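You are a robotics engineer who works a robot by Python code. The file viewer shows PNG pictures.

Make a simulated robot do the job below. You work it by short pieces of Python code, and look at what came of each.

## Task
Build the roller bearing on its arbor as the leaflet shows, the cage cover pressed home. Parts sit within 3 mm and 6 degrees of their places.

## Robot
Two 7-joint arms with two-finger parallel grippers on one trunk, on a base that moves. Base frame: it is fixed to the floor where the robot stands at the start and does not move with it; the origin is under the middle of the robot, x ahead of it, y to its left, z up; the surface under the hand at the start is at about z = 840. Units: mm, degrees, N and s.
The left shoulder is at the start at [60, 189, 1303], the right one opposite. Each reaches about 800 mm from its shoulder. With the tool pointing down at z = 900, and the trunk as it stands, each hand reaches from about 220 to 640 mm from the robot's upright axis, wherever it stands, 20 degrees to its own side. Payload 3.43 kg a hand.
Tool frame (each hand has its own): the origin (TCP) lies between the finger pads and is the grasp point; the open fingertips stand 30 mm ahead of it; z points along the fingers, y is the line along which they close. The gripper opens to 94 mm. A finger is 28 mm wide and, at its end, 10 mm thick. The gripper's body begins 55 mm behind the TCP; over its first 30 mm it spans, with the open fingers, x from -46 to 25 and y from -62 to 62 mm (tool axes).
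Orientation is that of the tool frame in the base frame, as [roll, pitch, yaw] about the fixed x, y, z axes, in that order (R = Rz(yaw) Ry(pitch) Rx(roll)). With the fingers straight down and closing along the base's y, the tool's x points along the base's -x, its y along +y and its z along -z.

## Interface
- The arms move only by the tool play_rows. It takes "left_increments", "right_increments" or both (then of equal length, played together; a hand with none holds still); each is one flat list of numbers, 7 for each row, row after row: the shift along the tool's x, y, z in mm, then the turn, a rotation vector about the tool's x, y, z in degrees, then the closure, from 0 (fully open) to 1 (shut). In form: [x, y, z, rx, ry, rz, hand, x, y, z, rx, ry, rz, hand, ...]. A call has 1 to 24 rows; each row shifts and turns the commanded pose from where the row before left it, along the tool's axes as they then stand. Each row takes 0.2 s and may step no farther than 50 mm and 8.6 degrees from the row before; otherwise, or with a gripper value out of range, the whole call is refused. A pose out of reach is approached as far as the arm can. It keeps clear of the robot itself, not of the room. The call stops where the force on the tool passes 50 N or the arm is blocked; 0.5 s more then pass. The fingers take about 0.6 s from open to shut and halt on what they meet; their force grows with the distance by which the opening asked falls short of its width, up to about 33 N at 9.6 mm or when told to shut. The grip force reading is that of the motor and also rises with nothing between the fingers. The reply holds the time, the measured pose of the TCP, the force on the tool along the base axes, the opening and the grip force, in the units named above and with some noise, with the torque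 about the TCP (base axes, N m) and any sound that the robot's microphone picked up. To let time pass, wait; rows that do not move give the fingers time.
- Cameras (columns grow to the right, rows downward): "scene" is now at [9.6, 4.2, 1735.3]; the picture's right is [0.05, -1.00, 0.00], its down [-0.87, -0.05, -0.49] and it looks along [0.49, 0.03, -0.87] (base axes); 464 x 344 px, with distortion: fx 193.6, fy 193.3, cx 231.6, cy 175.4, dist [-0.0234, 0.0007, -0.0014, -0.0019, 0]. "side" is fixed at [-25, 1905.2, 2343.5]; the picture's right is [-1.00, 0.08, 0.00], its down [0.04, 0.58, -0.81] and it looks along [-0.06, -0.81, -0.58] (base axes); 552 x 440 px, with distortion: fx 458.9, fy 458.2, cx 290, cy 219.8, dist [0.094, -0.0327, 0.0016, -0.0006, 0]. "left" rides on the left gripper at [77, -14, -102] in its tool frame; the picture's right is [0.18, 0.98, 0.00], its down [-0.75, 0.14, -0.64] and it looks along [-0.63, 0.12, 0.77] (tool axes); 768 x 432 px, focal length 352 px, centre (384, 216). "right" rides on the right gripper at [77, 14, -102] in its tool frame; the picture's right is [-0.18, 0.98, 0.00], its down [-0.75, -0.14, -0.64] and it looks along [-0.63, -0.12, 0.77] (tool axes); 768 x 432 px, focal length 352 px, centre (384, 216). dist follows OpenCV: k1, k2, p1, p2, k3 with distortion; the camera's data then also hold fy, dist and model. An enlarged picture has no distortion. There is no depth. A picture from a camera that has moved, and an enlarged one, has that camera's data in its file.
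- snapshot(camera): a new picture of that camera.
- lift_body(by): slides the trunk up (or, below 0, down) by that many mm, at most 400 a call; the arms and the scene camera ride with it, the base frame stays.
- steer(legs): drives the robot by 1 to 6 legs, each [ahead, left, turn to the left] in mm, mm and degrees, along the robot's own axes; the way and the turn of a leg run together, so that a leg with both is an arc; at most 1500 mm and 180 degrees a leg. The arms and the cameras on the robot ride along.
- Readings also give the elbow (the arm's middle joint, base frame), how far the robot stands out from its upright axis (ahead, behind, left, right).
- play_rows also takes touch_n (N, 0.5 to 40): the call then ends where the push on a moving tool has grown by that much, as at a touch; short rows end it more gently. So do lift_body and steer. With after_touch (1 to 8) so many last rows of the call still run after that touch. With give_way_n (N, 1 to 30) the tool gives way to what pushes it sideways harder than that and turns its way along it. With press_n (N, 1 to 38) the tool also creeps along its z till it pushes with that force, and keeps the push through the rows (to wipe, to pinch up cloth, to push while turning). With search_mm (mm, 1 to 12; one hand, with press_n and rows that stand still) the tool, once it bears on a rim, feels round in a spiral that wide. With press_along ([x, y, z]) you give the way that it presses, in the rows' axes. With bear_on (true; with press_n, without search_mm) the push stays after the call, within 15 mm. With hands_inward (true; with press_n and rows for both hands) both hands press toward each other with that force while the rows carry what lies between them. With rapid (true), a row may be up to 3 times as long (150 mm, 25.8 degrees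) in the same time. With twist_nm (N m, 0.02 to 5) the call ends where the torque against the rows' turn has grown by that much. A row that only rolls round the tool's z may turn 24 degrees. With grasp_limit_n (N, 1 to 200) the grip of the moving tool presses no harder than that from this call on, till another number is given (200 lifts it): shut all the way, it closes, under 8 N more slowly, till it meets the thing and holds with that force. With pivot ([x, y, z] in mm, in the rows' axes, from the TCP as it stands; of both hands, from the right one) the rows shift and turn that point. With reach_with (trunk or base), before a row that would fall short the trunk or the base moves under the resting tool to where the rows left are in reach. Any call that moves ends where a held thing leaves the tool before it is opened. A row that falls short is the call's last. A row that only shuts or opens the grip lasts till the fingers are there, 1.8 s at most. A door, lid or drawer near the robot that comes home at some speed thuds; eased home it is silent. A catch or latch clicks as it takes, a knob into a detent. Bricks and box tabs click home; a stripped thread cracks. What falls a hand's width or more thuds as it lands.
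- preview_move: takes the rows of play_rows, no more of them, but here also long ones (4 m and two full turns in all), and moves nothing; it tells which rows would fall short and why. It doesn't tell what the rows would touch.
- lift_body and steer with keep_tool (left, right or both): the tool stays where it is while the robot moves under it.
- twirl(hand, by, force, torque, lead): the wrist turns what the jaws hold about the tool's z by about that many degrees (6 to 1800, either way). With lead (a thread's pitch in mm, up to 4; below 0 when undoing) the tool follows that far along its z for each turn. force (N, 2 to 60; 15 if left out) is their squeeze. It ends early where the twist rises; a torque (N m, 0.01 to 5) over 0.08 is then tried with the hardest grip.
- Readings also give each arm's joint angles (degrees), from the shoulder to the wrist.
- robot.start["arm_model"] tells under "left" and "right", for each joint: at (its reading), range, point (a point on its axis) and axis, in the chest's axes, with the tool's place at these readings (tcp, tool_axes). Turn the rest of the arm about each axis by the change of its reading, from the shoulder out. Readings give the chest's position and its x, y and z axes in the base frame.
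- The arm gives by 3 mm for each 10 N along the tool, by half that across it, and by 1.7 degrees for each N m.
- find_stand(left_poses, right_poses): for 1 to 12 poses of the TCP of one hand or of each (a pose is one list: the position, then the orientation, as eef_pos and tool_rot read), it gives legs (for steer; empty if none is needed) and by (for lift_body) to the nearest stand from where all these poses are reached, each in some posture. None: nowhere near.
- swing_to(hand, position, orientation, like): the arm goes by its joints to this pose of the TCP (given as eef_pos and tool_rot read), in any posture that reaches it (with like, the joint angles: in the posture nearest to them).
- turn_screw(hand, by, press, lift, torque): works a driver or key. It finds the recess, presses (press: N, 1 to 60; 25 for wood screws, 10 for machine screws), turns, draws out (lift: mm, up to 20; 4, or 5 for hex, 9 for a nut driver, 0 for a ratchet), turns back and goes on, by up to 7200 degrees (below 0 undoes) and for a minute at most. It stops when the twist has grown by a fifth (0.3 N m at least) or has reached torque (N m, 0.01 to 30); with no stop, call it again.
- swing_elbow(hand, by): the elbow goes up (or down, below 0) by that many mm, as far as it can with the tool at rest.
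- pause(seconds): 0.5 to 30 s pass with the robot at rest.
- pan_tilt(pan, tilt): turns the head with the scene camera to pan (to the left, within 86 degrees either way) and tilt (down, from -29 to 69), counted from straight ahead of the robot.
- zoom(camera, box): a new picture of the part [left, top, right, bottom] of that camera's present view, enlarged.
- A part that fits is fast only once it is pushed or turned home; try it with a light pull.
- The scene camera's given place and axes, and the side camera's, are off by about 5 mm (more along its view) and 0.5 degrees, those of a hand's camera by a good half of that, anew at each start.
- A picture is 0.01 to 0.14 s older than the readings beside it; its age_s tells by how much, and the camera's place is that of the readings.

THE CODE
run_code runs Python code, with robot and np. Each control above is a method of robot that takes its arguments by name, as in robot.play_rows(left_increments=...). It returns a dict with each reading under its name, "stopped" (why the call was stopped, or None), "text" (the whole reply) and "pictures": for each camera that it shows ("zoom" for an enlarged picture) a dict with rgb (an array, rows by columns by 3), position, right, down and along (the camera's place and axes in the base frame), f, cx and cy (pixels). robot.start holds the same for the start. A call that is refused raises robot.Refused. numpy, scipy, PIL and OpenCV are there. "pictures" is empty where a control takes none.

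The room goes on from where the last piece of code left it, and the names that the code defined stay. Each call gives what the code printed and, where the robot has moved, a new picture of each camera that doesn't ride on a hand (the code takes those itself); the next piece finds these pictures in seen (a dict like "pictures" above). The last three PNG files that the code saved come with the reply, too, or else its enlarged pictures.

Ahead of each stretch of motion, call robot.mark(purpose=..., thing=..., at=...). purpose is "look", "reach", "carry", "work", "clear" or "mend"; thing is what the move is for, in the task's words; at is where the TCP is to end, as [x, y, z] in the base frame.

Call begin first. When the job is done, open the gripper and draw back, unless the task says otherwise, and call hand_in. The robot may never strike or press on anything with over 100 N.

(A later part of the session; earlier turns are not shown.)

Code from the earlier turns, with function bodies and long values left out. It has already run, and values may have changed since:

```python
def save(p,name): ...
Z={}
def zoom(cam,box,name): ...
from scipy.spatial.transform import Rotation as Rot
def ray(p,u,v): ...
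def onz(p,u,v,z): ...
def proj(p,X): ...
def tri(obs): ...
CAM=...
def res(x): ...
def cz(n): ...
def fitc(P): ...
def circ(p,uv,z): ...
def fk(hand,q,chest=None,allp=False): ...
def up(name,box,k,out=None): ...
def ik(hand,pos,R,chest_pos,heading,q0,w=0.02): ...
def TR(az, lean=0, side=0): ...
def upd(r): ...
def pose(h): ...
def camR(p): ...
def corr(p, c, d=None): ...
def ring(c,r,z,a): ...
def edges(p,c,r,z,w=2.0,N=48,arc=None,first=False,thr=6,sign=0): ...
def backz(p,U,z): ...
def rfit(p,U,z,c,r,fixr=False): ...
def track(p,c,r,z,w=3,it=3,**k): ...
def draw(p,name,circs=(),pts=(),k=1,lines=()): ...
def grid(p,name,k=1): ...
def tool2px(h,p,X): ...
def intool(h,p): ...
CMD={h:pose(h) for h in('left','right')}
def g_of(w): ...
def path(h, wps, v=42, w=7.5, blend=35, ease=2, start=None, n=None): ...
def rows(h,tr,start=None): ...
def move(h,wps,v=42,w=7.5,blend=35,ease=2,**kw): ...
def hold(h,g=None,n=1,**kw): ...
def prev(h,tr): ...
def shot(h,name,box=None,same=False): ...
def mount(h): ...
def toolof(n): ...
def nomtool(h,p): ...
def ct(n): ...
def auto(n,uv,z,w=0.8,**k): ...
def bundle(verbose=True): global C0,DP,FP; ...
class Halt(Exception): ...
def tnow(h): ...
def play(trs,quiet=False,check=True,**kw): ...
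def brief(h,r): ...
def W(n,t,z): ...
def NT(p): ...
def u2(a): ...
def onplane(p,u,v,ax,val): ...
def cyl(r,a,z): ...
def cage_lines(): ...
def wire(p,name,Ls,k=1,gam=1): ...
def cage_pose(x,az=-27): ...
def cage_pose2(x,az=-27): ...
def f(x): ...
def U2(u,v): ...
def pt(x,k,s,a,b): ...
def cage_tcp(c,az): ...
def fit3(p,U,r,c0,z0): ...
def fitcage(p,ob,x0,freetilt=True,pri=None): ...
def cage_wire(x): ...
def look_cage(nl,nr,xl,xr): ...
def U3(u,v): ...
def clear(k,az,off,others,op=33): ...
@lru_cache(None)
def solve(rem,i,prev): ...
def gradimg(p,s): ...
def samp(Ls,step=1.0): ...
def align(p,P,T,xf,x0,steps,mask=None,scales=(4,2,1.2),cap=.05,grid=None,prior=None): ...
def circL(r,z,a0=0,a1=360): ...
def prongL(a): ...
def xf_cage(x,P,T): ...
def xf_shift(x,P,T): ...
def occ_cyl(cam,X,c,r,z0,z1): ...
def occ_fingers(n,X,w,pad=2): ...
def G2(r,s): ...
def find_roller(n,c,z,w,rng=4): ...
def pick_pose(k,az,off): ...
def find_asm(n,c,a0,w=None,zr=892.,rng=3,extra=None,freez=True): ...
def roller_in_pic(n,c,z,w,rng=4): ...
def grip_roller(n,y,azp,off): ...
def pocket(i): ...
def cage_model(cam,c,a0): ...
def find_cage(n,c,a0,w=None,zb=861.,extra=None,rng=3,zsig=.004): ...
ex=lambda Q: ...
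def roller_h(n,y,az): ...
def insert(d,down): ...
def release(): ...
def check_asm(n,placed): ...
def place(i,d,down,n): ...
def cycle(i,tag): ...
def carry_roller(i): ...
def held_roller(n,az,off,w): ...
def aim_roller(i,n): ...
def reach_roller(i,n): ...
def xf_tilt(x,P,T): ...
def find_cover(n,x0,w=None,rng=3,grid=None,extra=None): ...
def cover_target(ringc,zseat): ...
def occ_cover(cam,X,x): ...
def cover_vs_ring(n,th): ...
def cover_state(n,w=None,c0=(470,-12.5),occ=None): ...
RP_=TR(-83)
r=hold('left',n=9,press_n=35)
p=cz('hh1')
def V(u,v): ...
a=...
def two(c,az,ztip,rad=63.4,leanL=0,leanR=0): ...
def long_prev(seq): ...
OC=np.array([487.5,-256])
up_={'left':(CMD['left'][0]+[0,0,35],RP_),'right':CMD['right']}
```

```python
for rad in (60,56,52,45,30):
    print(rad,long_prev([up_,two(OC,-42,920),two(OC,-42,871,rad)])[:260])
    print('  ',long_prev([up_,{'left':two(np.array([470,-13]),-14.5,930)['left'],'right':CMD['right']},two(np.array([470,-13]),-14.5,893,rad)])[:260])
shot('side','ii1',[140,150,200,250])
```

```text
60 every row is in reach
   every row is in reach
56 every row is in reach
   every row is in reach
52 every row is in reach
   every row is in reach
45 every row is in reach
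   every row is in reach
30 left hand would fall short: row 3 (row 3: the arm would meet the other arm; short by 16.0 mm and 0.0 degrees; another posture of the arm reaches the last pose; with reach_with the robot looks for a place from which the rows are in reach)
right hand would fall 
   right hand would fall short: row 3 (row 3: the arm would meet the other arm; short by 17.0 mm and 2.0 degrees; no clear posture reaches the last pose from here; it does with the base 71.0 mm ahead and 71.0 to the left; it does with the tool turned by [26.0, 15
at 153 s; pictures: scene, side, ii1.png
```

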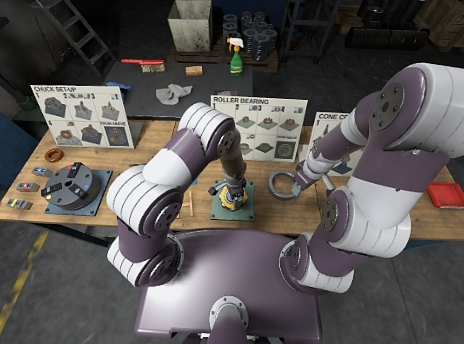

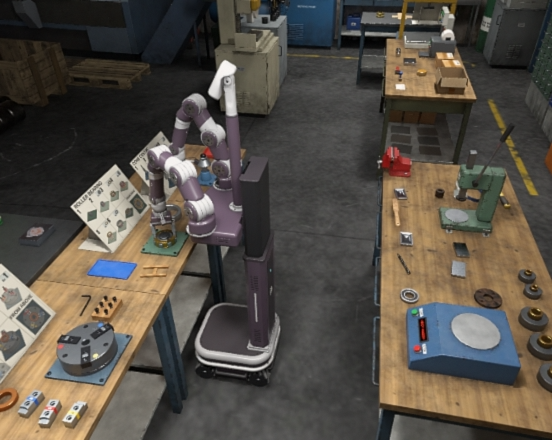

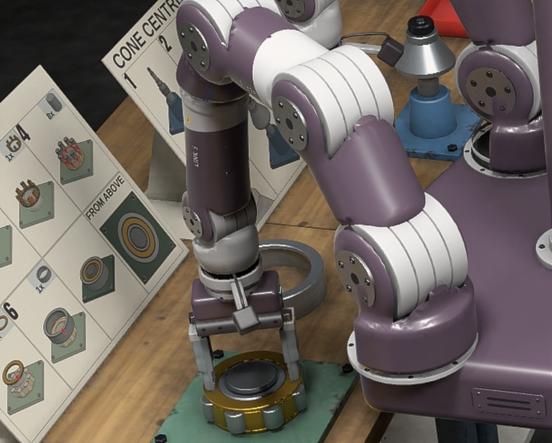

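```python
OC=np.array([488.2,-257.3]); AZO=-40; RAD=63.6
hv=two(OC,AZO,890,RAD)
CMD['right']=(np.array([383.2,-232.2,1075.]),TR(21.7))
robot.mark(purpose="reach",thing="outer ring",at=list(two(OC,AZO,873,RAD)['right'][0]))
pL=CMD['left'][0]
wl=[(pL+[0,-3,32],RP_,g_of(80)),(hv['left'][0]+[-4,14,32],hv['left'][1],g_of(30)),(hv['left'][0],hv['left'][1],g_of(30))]
wr=[(hv['right'][0]+[-4,3,40],hv['right'][1],g_of(30)),(hv['right'][0],hv['right'][1],g_of(30))]
N=max(len(path('left',wl,v=38,blend=20)),len(path('right',wr,v=38,blend=20))); print(N)
r=play({'left':path('left',wl,v=38,blend=20,n=N),'right':path('right',wr,v=38,blend=20,n=N)})
QP,QT=samp([circL(70.8,0),circL(57.9,0)],1.5)
def find_outer(n,x0,w,rng=4,tilt=False,zsig=.002):
    p=cz(n); m=lambda Q,u:~occ_fingers(n,Q,w,1.5)
    if tilt: return align(p,QP,QT,xf_tilt,x0,[1,1,1,.5,.5],mask=m,grid=[np.r_[d_,0,0,0] for d_ in G2(rng,.75)],scales=(3,1.3),prior=lambda x:zsig*(x[2]-x0[2])**2+.003*(x[3]**2+x[4]**2))
    return align(p,QP,QT,xf_shift,x0,[1,1,1],mask=m,grid=[np.r_[d_,0] for d_ in G2(rng,.75)],scales=(3,1.3),prior=lambda x:zsig*(x[2]-x0[2])**2)
MO={}
for h,n,box in(('left','jj1',[0,0,470,264]),('right','jj2',[298,0,768,264])):
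    shot(h,n,box); x,sc,X=find_outer(n,np.r_[OC,879],30); MO[h]=x; print(h,x,sc,toolof(n)[0]); draw(Z[n],n+'.png',pts=proj(cz(n),X))
```

```text
11
left t 155.8 pos [ 528.7 -208.7  905.8] err [ -0.38  -0.12 -14.2 ] [ 0.21  0.09 -0.  ] F [-0.1, -0.1, 0.4] M [-0.02, 0.03, -0.01] w 29.8 gf 0.0 q [-42.8, 66.6, 15.8, 51.1, 0.0, 46.5, 17.1]
right t 155.8 pos [ 448.9 -306.9  919.7] err [ 1.58 -0.88 -0.3 ] [-0.06 -0.08  0.2 ] F [0.8, 0.3, 0.6] M [-0.02, -0.01, -0.04] w 30.4 gf 0.2 q [16.0, 48.2, 8.5, 114.1, -0.1, 9.0, 9.4]
left [ 489.36 -258.55  877.77] 0.6243880080172785 [ 528.48 -210.14  905.08]
right [ 488.81 -256.7   879.88] 0.6041588051603121 [ 447.97 -306.85  920.18]
at 156 s; pictures: scene, side, jj1.png, jj2.png
```

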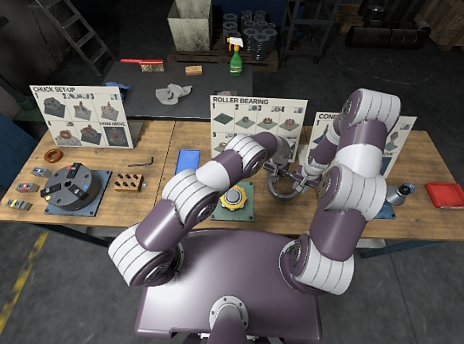

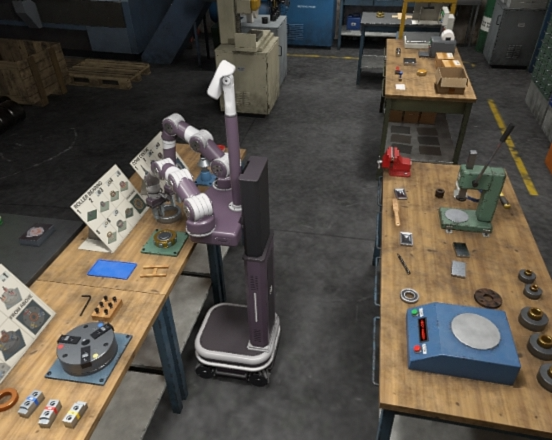

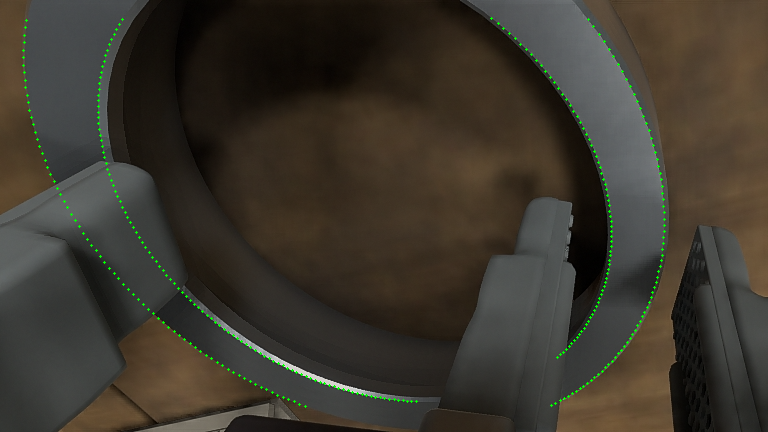

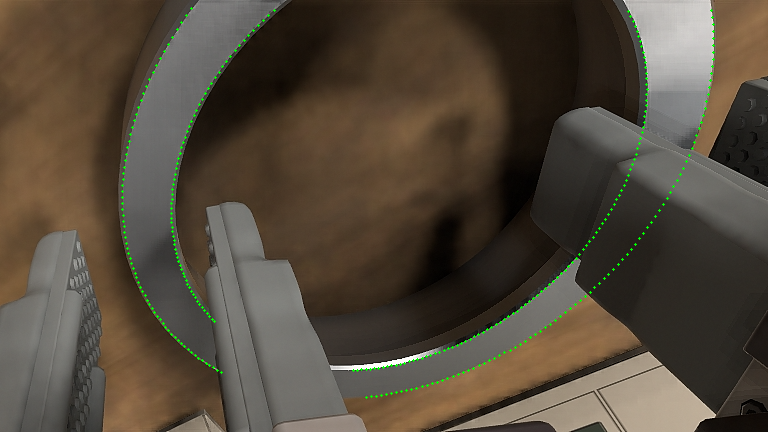

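```python
CMD['left']=(CMD['left'][0]+[0,0,-14.3],CMD['left'][1])
trs={}
for h,n,s in(('left','jj1',1),('right','jj2',-1)):
    goal=MO[h]+s*RAD*u2(AZO+90)+[0,0,30-6.0]; d=goal-toolof(n)[0]; print(h,d); p0=CMD[h][0]
    trs[h]=path(h,[(p0+[d[0],d[1],d[2]*.35],None),(p0+d,None)],v=5,ease=0,blend=1,n=4)
r=play(trs,touch_n=6)
if r['stopped']: raise Halt('touch')
r=play({h:[(CMD[h][0],CMD[h][1],1.0)] for h in('left','right')})
OT_={}
for h,n,box in(('left','jj3',[0,0,470,264]),('right','jj4',[298,0,768,264])):
    shot(h,n,box); x,sc,X=find_outer(n,MO[h],17); tp,tR=toolof(n); OT_[h]=tR.T@(x-tp); print(h,x,sc,tp,'in tool',OT_[h]); draw(Z[n],n+'.png',pts=proj(cz(n),X))
```

```text
left [ 1.76  0.31 -3.31]
right [ -0.04   1.43 -16.3 ]
left t 157.0 pos [ 530.6 -208.2  903.6] err [-0.24  0.07  1.21] [ 0.21  0.09 -0.  ] F [0.8, -0.7, -0.4] M [-0.03, 0.0, -0.05] w 29.8 gf 0.1 q [-42.6, 67.2, 15.6, 50.6, 0.0, 46.6, 16.9]
right t 157.0 pos [ 447.9 -305.9  903.5] err [ 0.62 -1.31 -0.2 ] [-0.06 -0.08  0.2 ] F [0.6, 0.0, -0.4] M [0.0, 0.01, -0.01] w 30.4 gf 0.1 q [15.8, 50.6, 9.4, 112.6, 0.0, 7.2, 9.6]
left t 157.6 pos [ 530.8 -208.6  903.6] err [-0.04 -0.33  1.21] [0.21 0.09 0.1 ] F [-0.8, -2.7, 0.2] M [0.01, 0.04, 0.16] w 16.3 gf 33.5 q [-42.6, 67.3, 15.5, 50.4, 0.0, 46.7, 17.2]
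    ['left_mean force: [-0.02, -0.43, -0.14]', 'right_mean force: [-0.66, -0.38, 0.29]']
right t 157.6 pos [ 447.6 -306.   903.6] err [ 0.32 -1.41 -0.1 ] [ 0.13  0.15 -0.  ] F [0.9, 1.1, 1.2] M [-0.04, 0.01, -0.06] w 16.3 gf 33.3 q [15.8, 50.6, 9.3, 112.6, -0.2, 7.4, 9.9]
    ['left_mean force: [-0.02, -0.43, -0.14]', 'right_mean force: [-0.66, -0.38, 0.29]']
left [ 490.57 -257.95  878.43] 0.5699631741432396 [ 531.09 -209.27  903.72] in tool [ -0.13 -63.35  25.27]
right [ 488.26 -255.85  878.64] 0.6422406068603379 [ 447.57 -304.86  902.93] in tool [ 0.24 63.71 24.25]
at 158 s; pictures: scene, side, jj3.png, jj4.png
```

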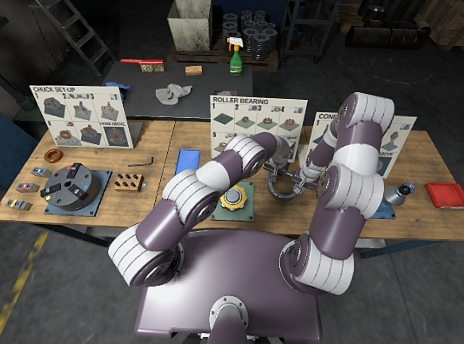

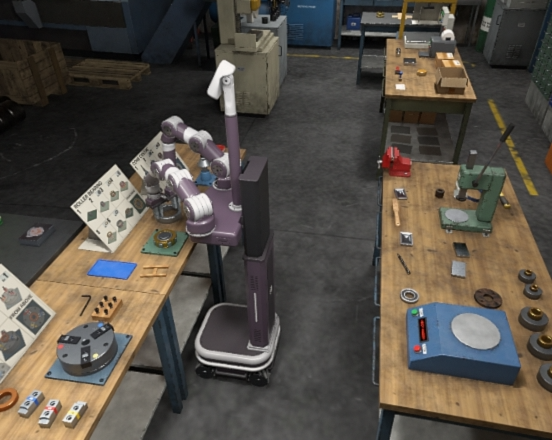

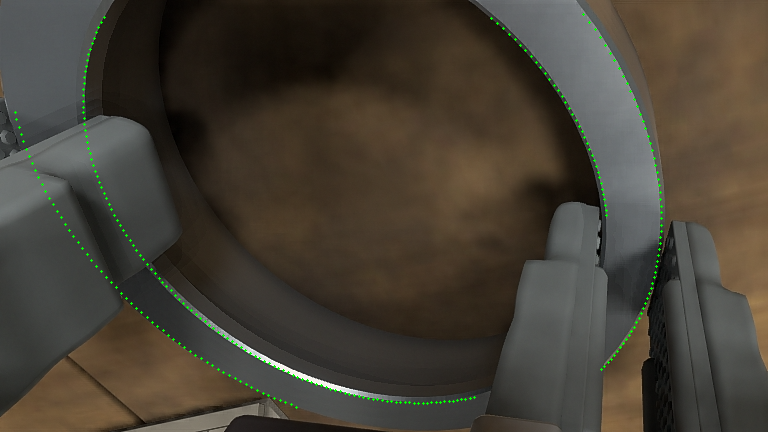

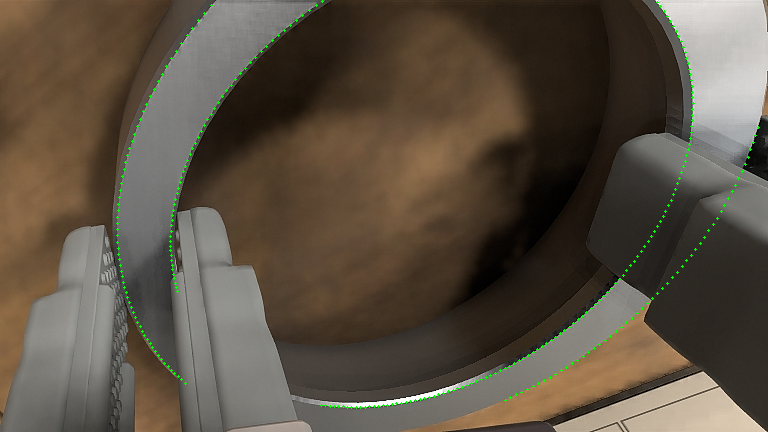

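```python
OBJ={'c':(CMD['left'][0]+CMD['right'][0])/2,'R':np.eye(3)}
REL={h:(CMD[h][0]-OBJ['c'],CMD[h][1]) for h in('left','right')}
def Rz(a): return Rot.from_euler('z',a,degrees=True).as_matrix()
def obj_tr(wps,g=1.0,**k):
    tr=path('left',wps,start=(OBJ['c'],OBJ['R']),**k)
    return tr
def obj_play(tr,g=1.0,**kw):
    trs={h:[(c+R@REL[h][0],R@REL[h][1],g) for c,R,_ in tr] for h in('left','right')}
    r=play(trs,**kw)
    if not r['stopped']: OBJ['c'],OBJ['R']=tr[-1][0],tr[-1][1]
    return r
c0=OBJ['c'].copy(); print(c0)
AC=np.array([470.0,-13.3]); ROT=15
full=obj_tr([(c0+[0,0,72],Rz(0)),(np.r_[AC,c0[2]+70]+[0,-6,0],Rz(ROT)),(np.r_[AC,c0[2]+61],Rz(ROT))],v=26,blend=25)
print(len(full),robot.preview_move(**{h+'_increments':rows(h,[(c+R@REL[h][0],R@REL[h][1],1.0) for c,R,_ in full]) for h in('left','right')})['text'])
robot.mark(purpose="carry",thing="outer ring",at=list(np.r_[AC,923]-RAD*u2(AZO+ROT+90)))
r=obj_play(obj_tr([(c0+[0,0,22],None)],v=10,ease=1))
for h,n,box in(('left','kk1',[0,0,470,264]),('right','kk2',[298,0,768,264])):
    shot(h,n,box); tp,tR=toolof(n); x,sc,X=find_outer(n,tp+tR@OT_[h],17); print(h,x,sc,tp,'in tool',tR.T@(x-tp)); draw(Z[n],n+'.png',pts=proj(cz(n),X))
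```

```text
[ 489.06 -256.43  903.05]
14 every row is in reach
left t 158.9 pos [ 532.3 -209.2  922.8] err [ 1.46 -0.93 -1.59] [ 0.15 -0.13  0.3 ] F [0.8, -0.8, -5.7] M [-0.14, -0.08, 0.15] w 16.4 gf 33.2 q [-42.6, 63.9, 15.9, 52.7, -0.1, 47.5, 17.3]
right t 158.9 pos [ 448.8 -306.5  924.8] err [ 1.52 -1.91 -0.9 ] [-0.28 -0.02 -0.1 ] F [-0.4, 0.1, -6.9] M [0.15, 0.12, -0.04] w 16.4 gf 33.2 q [15.6, 47.0, 8.9, 114.8, -1.4, 9.0, 11.5]
left [ 489.3  -258.06  899.31] 0.5646499107878394 [ 529.82 -209.38  924.36] in tool [ -0.12 -63.38  24.96]
right [ 489.73 -256.82  899.73] 0.6618444912918172 [ 448.82 -305.56  924.27] in tool [ 0.23 63.7  24.37]
at 159 s; pictures: scene, side, kk1.png, kk2.png
```

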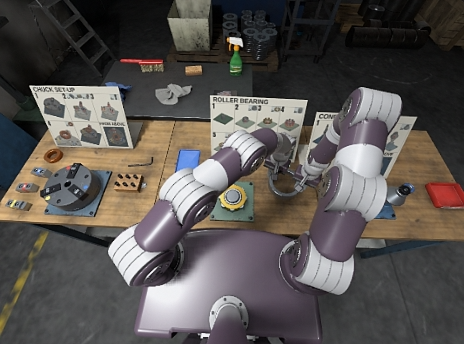

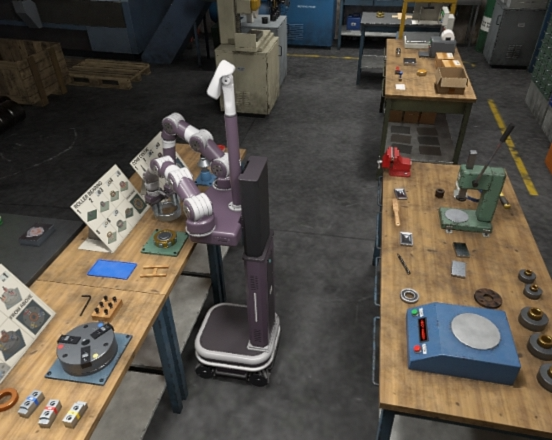

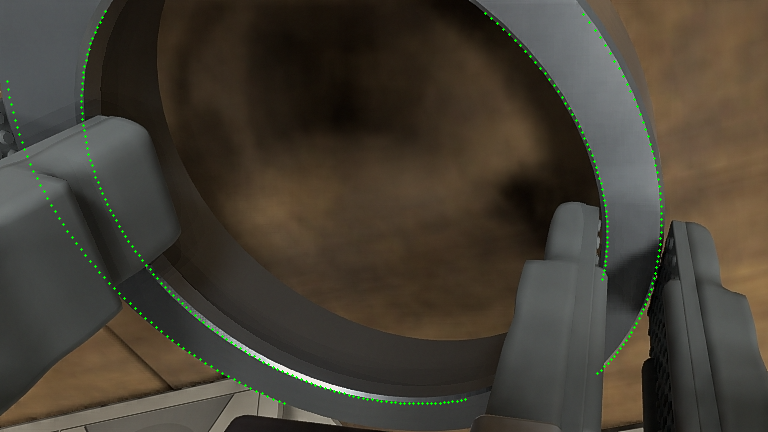

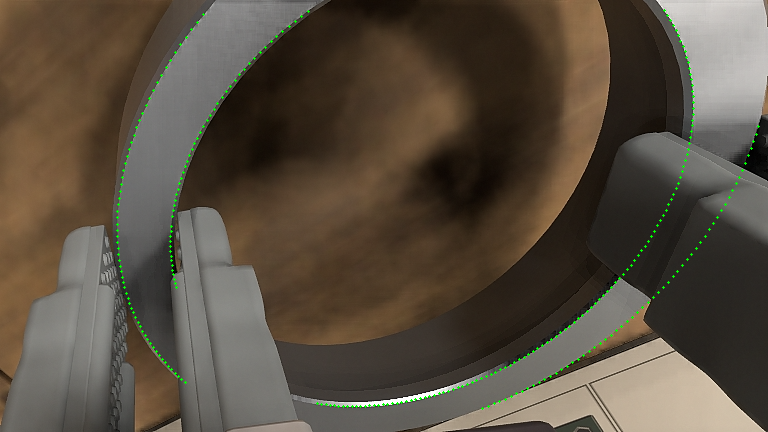

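```python
tr=obj_tr([(c0+[0,8,73],Rz(0)),(np.r_[AC,c0[2]+72]+[0,-5,0],Rz(ROT)),(np.r_[AC,c0[2]+61],Rz(ROT))],v=24,blend=25)
tr+=[(np.r_[AC,c0[2]+58],Rz(ROT),1),(np.r_[AC,c0[2]+56.5],Rz(ROT),1)]
r=obj_play(tr)
def occ_outer(cam,X,x):
    hid=np.zeros(len(X),bool)
    for dz,ri in((0,56.5),(-5,56.5),(-15,62),(-25,62),(-36.5,62.5)):
        z=x[2]+dz; s=(z-X[:,2])/(cam[2]-X[:,2]); Q=X+(cam-X)*s[:,None]; rr=np.linalg.norm(Q[:,:2]-x[:2],axis=1); hid|=(s>0)&(rr>ri)&(rr<73)
    return hid
BP,BT=samp([circL(36.5,0),circL(31.4,0),circL(39.4,-.3),circL(55.1,-.3)],1.5)
def outer_vs(h,n,box):
    shot(h,n,box); tp,tR=toolof(n); p=cz(n); cam=np.array(p['position'])
    x,sc,X=find_outer(n,np.r_[tp+tR@OT_[h],0,0],17,rng=.8,tilt=True)
    m=lambda Q,u:~occ_outer(cam,Q,x)&~occ_fingers(n,Q,17,1.5)&~occ_cyl(cam,Q,AC,28.5,892,899)
    y,sc1,Y=align(p,BP,BT,xf_shift,[*AC,892],[1,1,1],mask=m,grid=[np.r_[d_,dz] for d_ in G2(4,.75) for dz in(-1.5,0,1.5)],scales=(3,1.3),prior=lambda q:.001*(q[2]-892)**2)
    q=dict(Z[n]); q['rgb']=255*(q['rgb']/255.)**.7; draw(q,n+'.png',pts=proj(p,np.vstack([X,Y])))
    print(h,'outer',x,round(sc,2),'in tool',tR.T@(x[:3]-tp),'inner',y,round(sc1,2),len(Y),'shift',y-x[:3]); return y-x[:3]
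dl=outer_vs('left','ll1',[0,0,470,264]); dr_=outer_vs('right','ll2',[298,0,768,264])
```

```text
left t 163.1 pos [497.7  44.1 960.2] err [-0.19  0.07  1.31] [0.48 0.55 0.3 ] F [3.5, 1.3, -7.7] M [0.11, -0.01, 0.23] w 16.4 gf 32.9 q [-22.7, 21.0, 40.4, 102.8, -0.3, 16.3, 12.8]
right t 163.1 pos [442.7 -69.4 958.6] err [ 0.59  1.23 -1.6 ] [-0.04 -0.31  0.  ] F [-3.2, -0.9, -5.0] M [0.08, -0.08, 0.06] w 16.4 gf 33.2 q [-25.8, 36.2, 13.0, 125.1, -0.8, 5.5, 37.1]
left outer [469.06 -15.18 932.97   0.84  -0.28] 0.63 in tool [  0.95 -63.89  26.55] inner [469.28 -15.02 892.04] 0.75 522 shift [  0.22   0.16 -40.92]
right outer [468.25 -11.17 934.59   0.79  -0.35] 0.66 in tool [ 0.42 63.73 23.39] inner [468.73 -11.19 892.76] 0.86 524 shift [  0.48  -0.02 -41.83]
at 163 s; pictures: scene, side, ll1.png, ll2.png
```

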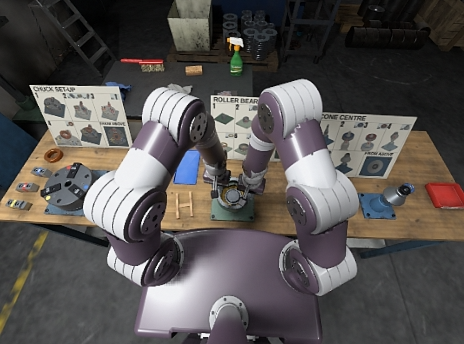

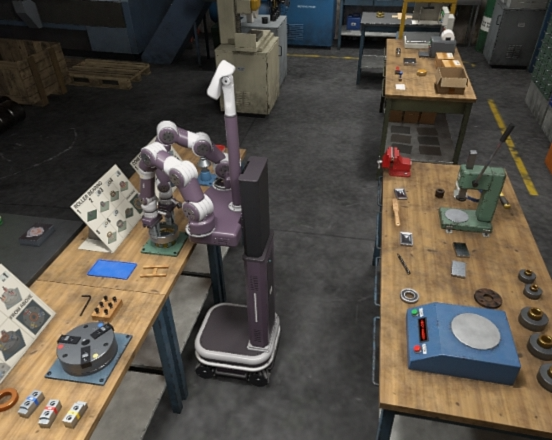

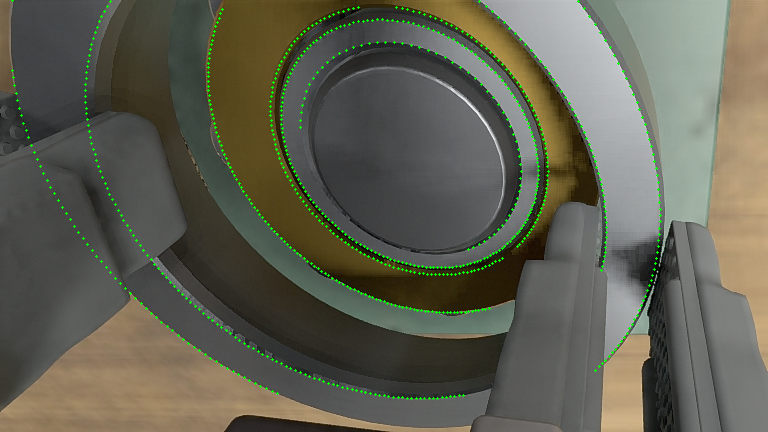

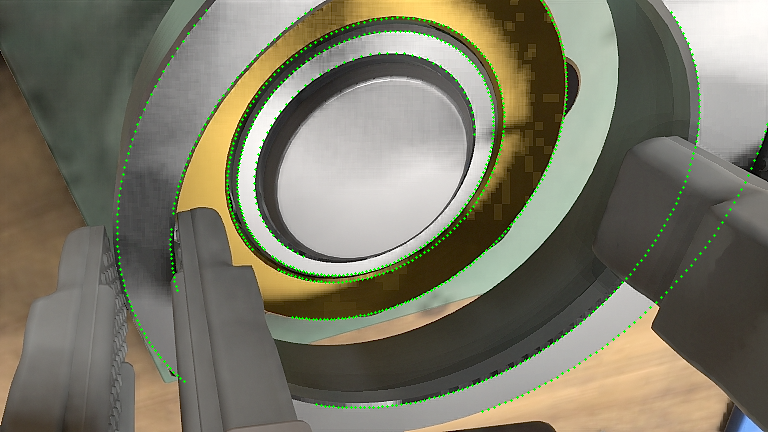

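```python
c1=OBJ['c']+[0.4,0.1,0]; Rl=Rot.from_rotvec(np.radians([-0.75,0.3,0])).as_matrix()@Rz(ROT)
# level by the hands' heights only
REL['left']=(REL['left'][0]+[0,0,-0.9],REL['left'][1]); REL['right']=(REL['right'][0]+[0,0,0.8],REL['right'][1])
tr=obj_tr([(c1+[0,0,-3],None),(c1+[0,0,-34.8],None)],v=3.5,ease=0,blend=1)
r=obj_play(tr,touch_n=8)
dl=outer_vs('left','ll3',[0,0,470,264]); dr_=outer_vs('right','ll4',[298,0,768,264])
```

```text
left t 165.6 pos [498.7  44.5 923.6] err [0.41 0.37 0.41] [0.04 0.31 0.4 ] F [1.4, -2.5, -5.8] M [-0.07, -0.11, 0.28] w 16.4 gf 33.3 q [-22.5, 26.7, 42.7, 99.3, 0.6, 11.5, 11.7]
right t 165.6 pos [444.1 -70.2 923.9] err [ 1.59  0.33 -2.3 ] [ 0.  -0.   0.1] F [-1.4, 2.8, -7.0] M [-0.07, 0.14, 0.06] w 16.4 gf 32.8 q [-25.8, 41.5, 15.5, 121.4, -3.3, 1.4, 39.5]
left outer [470.33 -12.88 899.55  -0.52  -0.11] 0.66 in tool [  1.06 -63.94  25.39] inner [469.73 -12.79 893.49] 0.72 527 shift [-0.61  0.09 -6.06]
right outer [469.59 -12.64 900.69  -0.14   0.19] 0.67 in tool [ 0.35 63.65 25.02] inner [469.01 -12.43 893.73] 0.8 501 shift [-0.58  0.2  -6.97]
at 166 s; pictures: scene, side, ll3.png, ll4.png
```

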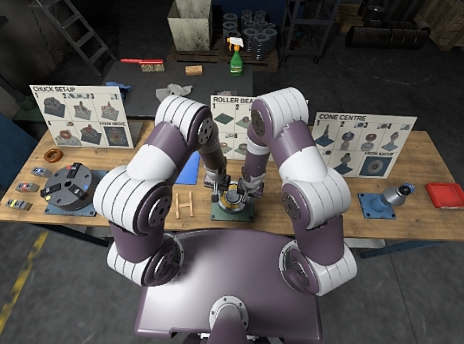

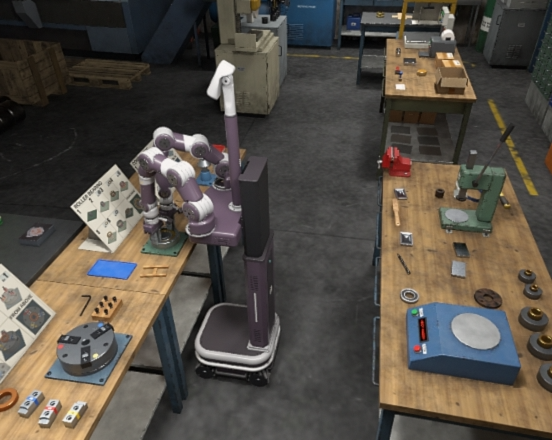

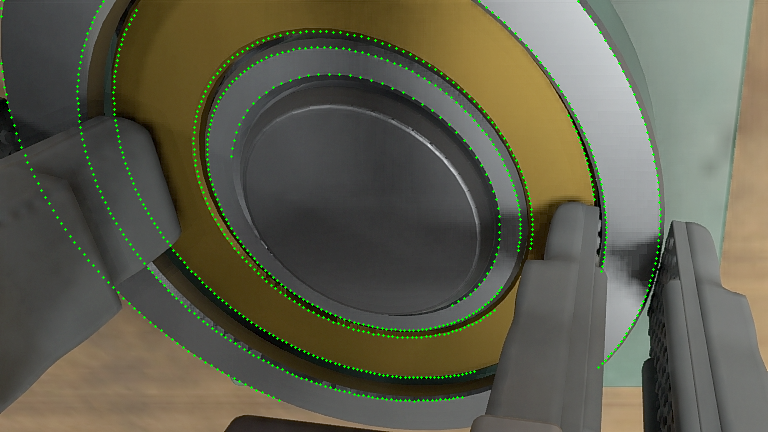

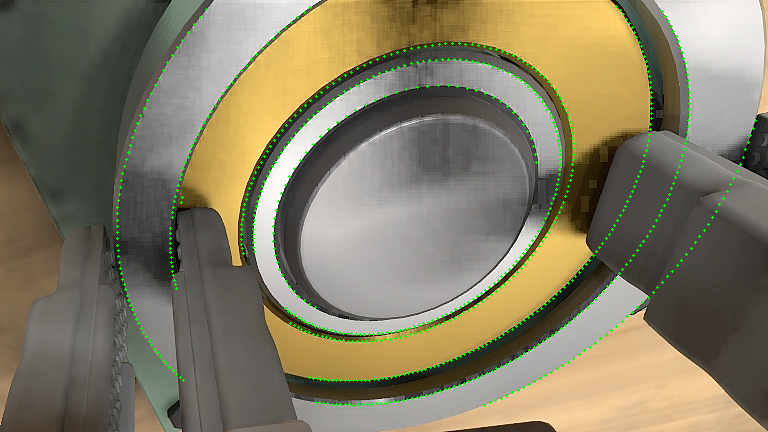

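```python
c2=OBJ['c']+[-0.8,0.1,-0.6]
r=obj_play([(c2,Rz(ROT),1),(c2,Rz(ROT),1)])
robot.mark(purpose="clear",thing="outer ring",at=list(CMD['right'][0]+[0,0,30]))
r=play({h:[(CMD[h][0],CMD[h][1],g_of(25))]*2 for h in('left','right')})
dl=outer_vs('left','mm1',[0,0,470,264]) if False else None
for h,n,box in(('left','mm1',[0,0,470,264]),('right','mm2',[298,0,768,264])):
    shot(h,n,box); p=cz(n); cam=np.array(p['position'])
    y,sc1,Y=align(p,BP,BT,xf_shift,[*AC,892],[1,1,1],mask=lambda Q,u:~occ_fingers(n,Q,25,1.5)&~occ_cyl(cam,Q,AC,28.5,892,899),grid=[np.r_[d_,dz] for d_ in G2(3,.75) for dz in(-1.5,0,1.5)],scales=(3,1.3),prior=lambda q:.001*(q[2]-892)**2)
    x,sc,X=find_outer(n,np.r_[y,0,0],25,rng=1.5,tilt=True,zsig=.0005); print(h,'outer rel',x[:3]-y,'tilt',x[3:],sc,sc1)
    q=dict(Z[n]); q['rgb']=255*(q['rgb']/255.)**.7; draw(q,n+'.png',pts=proj(p,np.vstack([X,Y])))
```

```text
left t 166.1 pos [498.1  46.1 923.8] err [0.61 1.87 1.21] [0.08 0.4  0.3 ] F [2.3, -1.3, -6.2] M [0.03, -0.18, 0.29] w 16.4 gf 33.1 q [-22.5, 26.8, 42.7, 99.2, 0.5, 11.5, 11.8]
right t 166.1 pos [443.6 -70.1 923.6] err [ 1.89  0.33 -2.  ] [-0.05  0.13  0.1 ] F [-2.1, 0.2, -5.8] M [0.06, 0.14, 0.07] w 16.4 gf 32.5 q [-25.8, 41.3, 15.8, 121.2, -4.0, 1.5, 40.3]
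left t 167.7 pos [496.7  43.6 922.3] err [-0.79 -0.63 -0.29] [-0.09  0.04  0.1 ] F [0.2, 0.9, 0.0] M [0.0, -0.04, 0.0] w 25.2 gf 0.0 q [-22.7, 26.7, 43.0, 99.5, 0.0, 10.8, 12.2]
    ['left_mean force: [0.63, -0.23, -0.83]', 'right_mean force: [-0.74, 0.02, -2.84]']
right t 167.7 pos [441.7 -71.  926. ] err [-0.01 -0.57  0.4 ] [-0.17 -0.36 -0.  ] F [-0.4, 0.3, 0.1] M [0.0, -0.02, 0.02] w 25.4 gf 0.1 q [-25.8, 39.6, 18.7, 120.0, -7.2, 1.2, 43.4]
    ['left_mean force: [0.63, -0.23, -0.83]', 'right_mean force: [-0.74, 0.02, -2.84]']
left outer rel [ 0.35 -0.01 -0.24] tilt [ 0.02 -0.2 ] 0.6697112310622637 0.7087496301927024
right outer rel [0.47 0.04 0.47] tilt [-0.13  0.39] 0.6630069825334608 0.7643025507949417
at 168 s; pictures: scene, side, mm1.png, mm2.png
```

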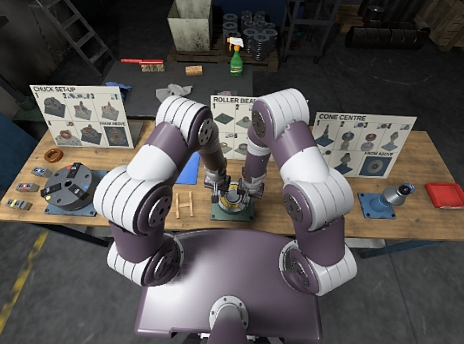

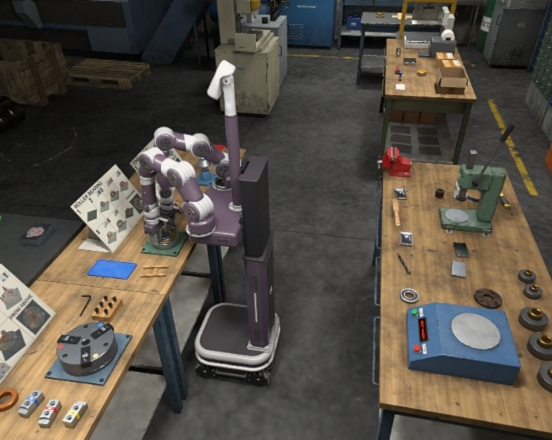

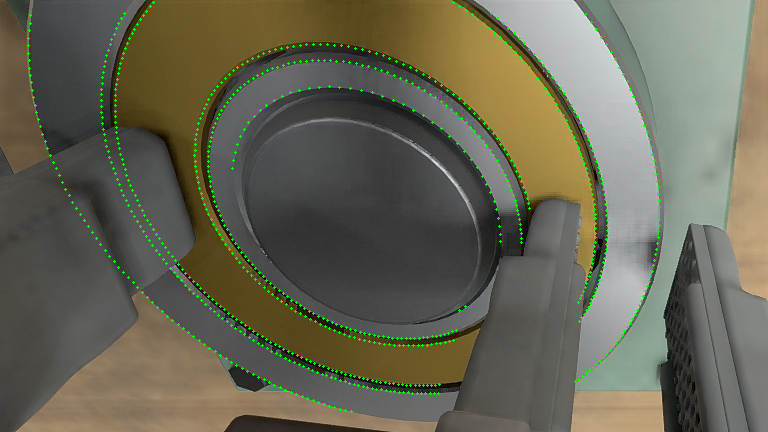

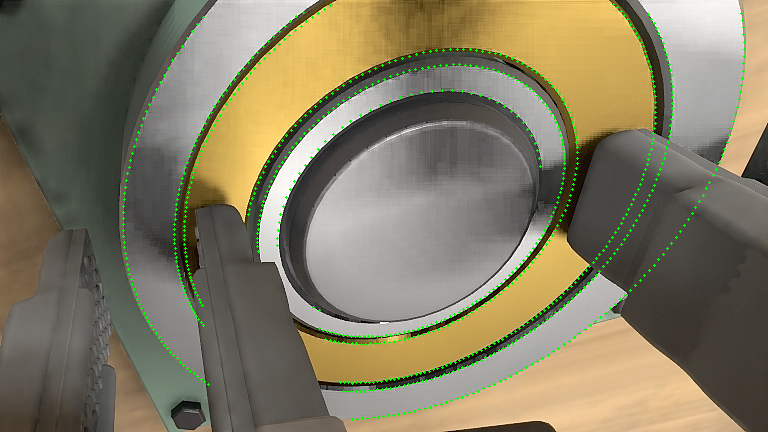

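```python
eL=W(460,290,1040); eR=W(460,-90,1040)
robot.mark(purpose="clear",thing="roller bearing",at=list(eR))
wl=[(CMD['left'][0]+[2,5,40],None,g_of(30)),(eL,TR(-25),0)]; wr=[(CMD['right'][0]+[0,-5,40],None,g_of(30)),(eR,TR(-10),0)]
N=max(len(path('left',wl,v=34,blend=18)),len(path('right',wr,v=34,blend=18)))
r=play({'left':path('left',wl,v=34,blend=18,n=N),'right':path('right',wr,v=34,blend=18,n=N)})
shot('scene','nn1',[200,172,266,226]); shot('scene','nn2',[150,85,340,230]); shot('side','nn3',[135,220,195,268])
```

```text
left t 169.9 pos [ 516.9  167.3 1040.4] err [-0.77  0.81  0.4 ] [0.22 0.23 0.1 ] F [0.0, -0.5, -0.7] M [0.01, -0.03, -0.02] w 93.6 gf 0.1 q [0.1, 4.4, 36.1, 115.6, -0.4, 24.2, -10.1]
right t 169.9 pos [ 423.5 -201.7 1039.4] err [ 0.33 -0.13 -0.6 ] [-0.48 -0.42 -0.2 ] F [-0.7, -0.1, -0.2] M [-0.01, 0.01, 0.0] w 94.2 gf 0.1 q [0.2, 20.6, 9.8, 131.7, -1.1, 17.4, -3.4]
at 170 s; pictures: scene, side, nn1.png, nn2.png, nn3.png
```

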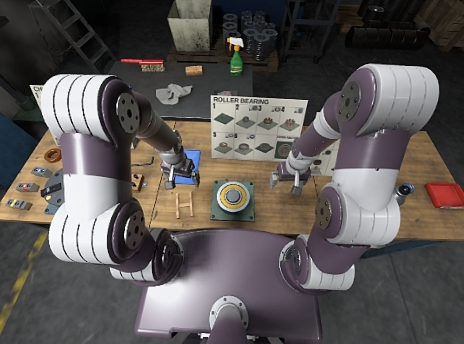

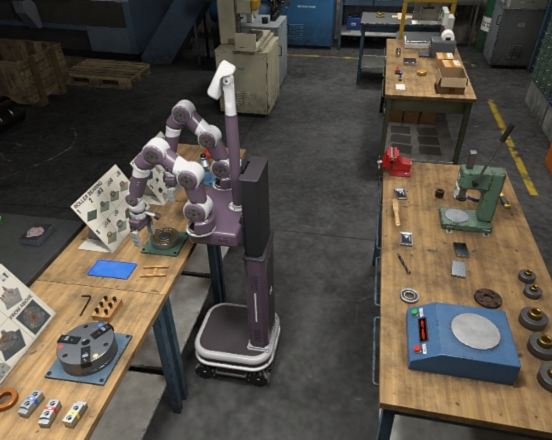

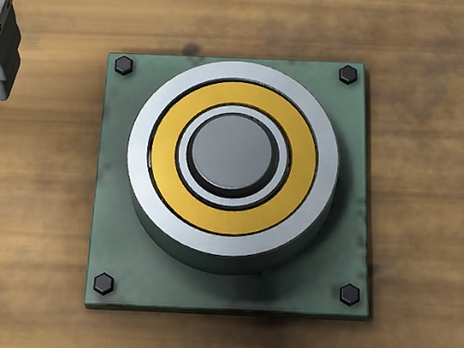

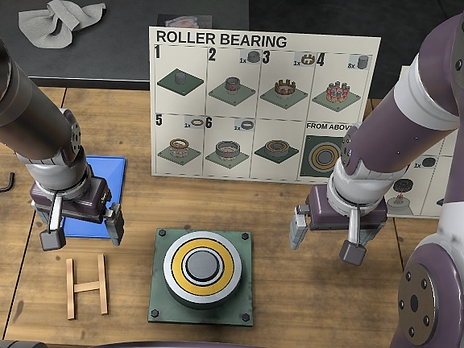

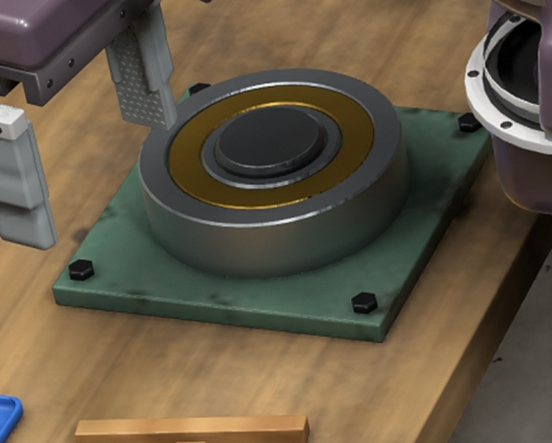

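```python
def ring_rays(n,w):
    p=cz(n); cam=np.array(p['position']); fm=(lambda Q:~occ_fingers(n,Q,w,1.5)) if w else (lambda Q:np.ones(len(Q),bool))
    m=lambda Q,u:fm(Q)&~occ_cyl(cam,Q,AC,28.5,892,899)
    y,_,_=align(p,BP,BT,xf_shift,[*AC,892],[1,1,1],mask=m,grid=[np.r_[d_,dz] for d_ in G2(6 if CAM[n]=='S' else 3,.75) for dz in(-1.5,0,1.5)],scales=(2,1.3),prior=lambda q:.002*(q[2]-892)**2)
    out={}
    for k,Ls,z,mm in(('inner',[circL(36.5,0),circL(31.4,0)],0,m),('cover',[circL(55.1,0),circL(39.4,0)],-.3,m),('outer',[circL(70.8,0),circL(57.9,0)],0,m),('arbor',[circL(26.25,0)],7,lambda Q,u:fm(Q))):
        P,T=samp(Ls,1.0); zz=y[2]+z
        x,sc,_=align(p,P,T,lambda x,P,T:(P+[x[0],x[1],zz],T),y[:2],[.5,.5],mask=mm,grid=G2(2.5 if k=='arbor' else 1,.5),scales=(1.3,))
        out[k]=x
    view=(cam-y)[:2]/(cam-y)[2]
    print(n,'view',view,{k:(out[k]-out['arbor']).round(2).tolist() for k in('inner','cover','outer')}); return view,out
RES=[ring_rays('mm1',25),ring_rays('mm2',25),ring_rays('nn1',None)]
# joint solution: offset and the arbor's true extra height
for k in('inner','cover','outer'):
    A_=[];b_=[]
    for v,o in RES:
        d=o[k]-o['arbor']; A_+=[[1,0,v[0]],[0,1,v[1]]]; b_+=list(d)
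    s=np.linalg.lstsq(np.array(A_),np.array(b_),rcond=None)[0]; print(k,s,np.linalg.norm(s[:2]).round(2))
```

```text
mm1 view [-0.37  0.59] {'inner': [0.47, -0.75], 'cover': [-0.25, -0.91], 'outer': [0.71, -0.79]}
mm2 view [-0.71 -0.11] {'inner': [1.4, -0.16], 'cover': [0.53, -0.6], 'outer': [1.58, -0.21]}
nn1 view [-0.42  0.1 ] {'inner': [0.74, -0.88], 'cover': [0.21, -1.12], 'outer': [0.76, -0.87]}
inner [ 0.34 -0.39 -1.06] 0.52
cover [-0.15 -0.75 -0.63] 0.77
outer [ 0.48 -0.42 -1.07] 0.63
at 170 s; pictures: none, as the robot has not moved
```

Request:
hand_in()

```text
Handed in.
```

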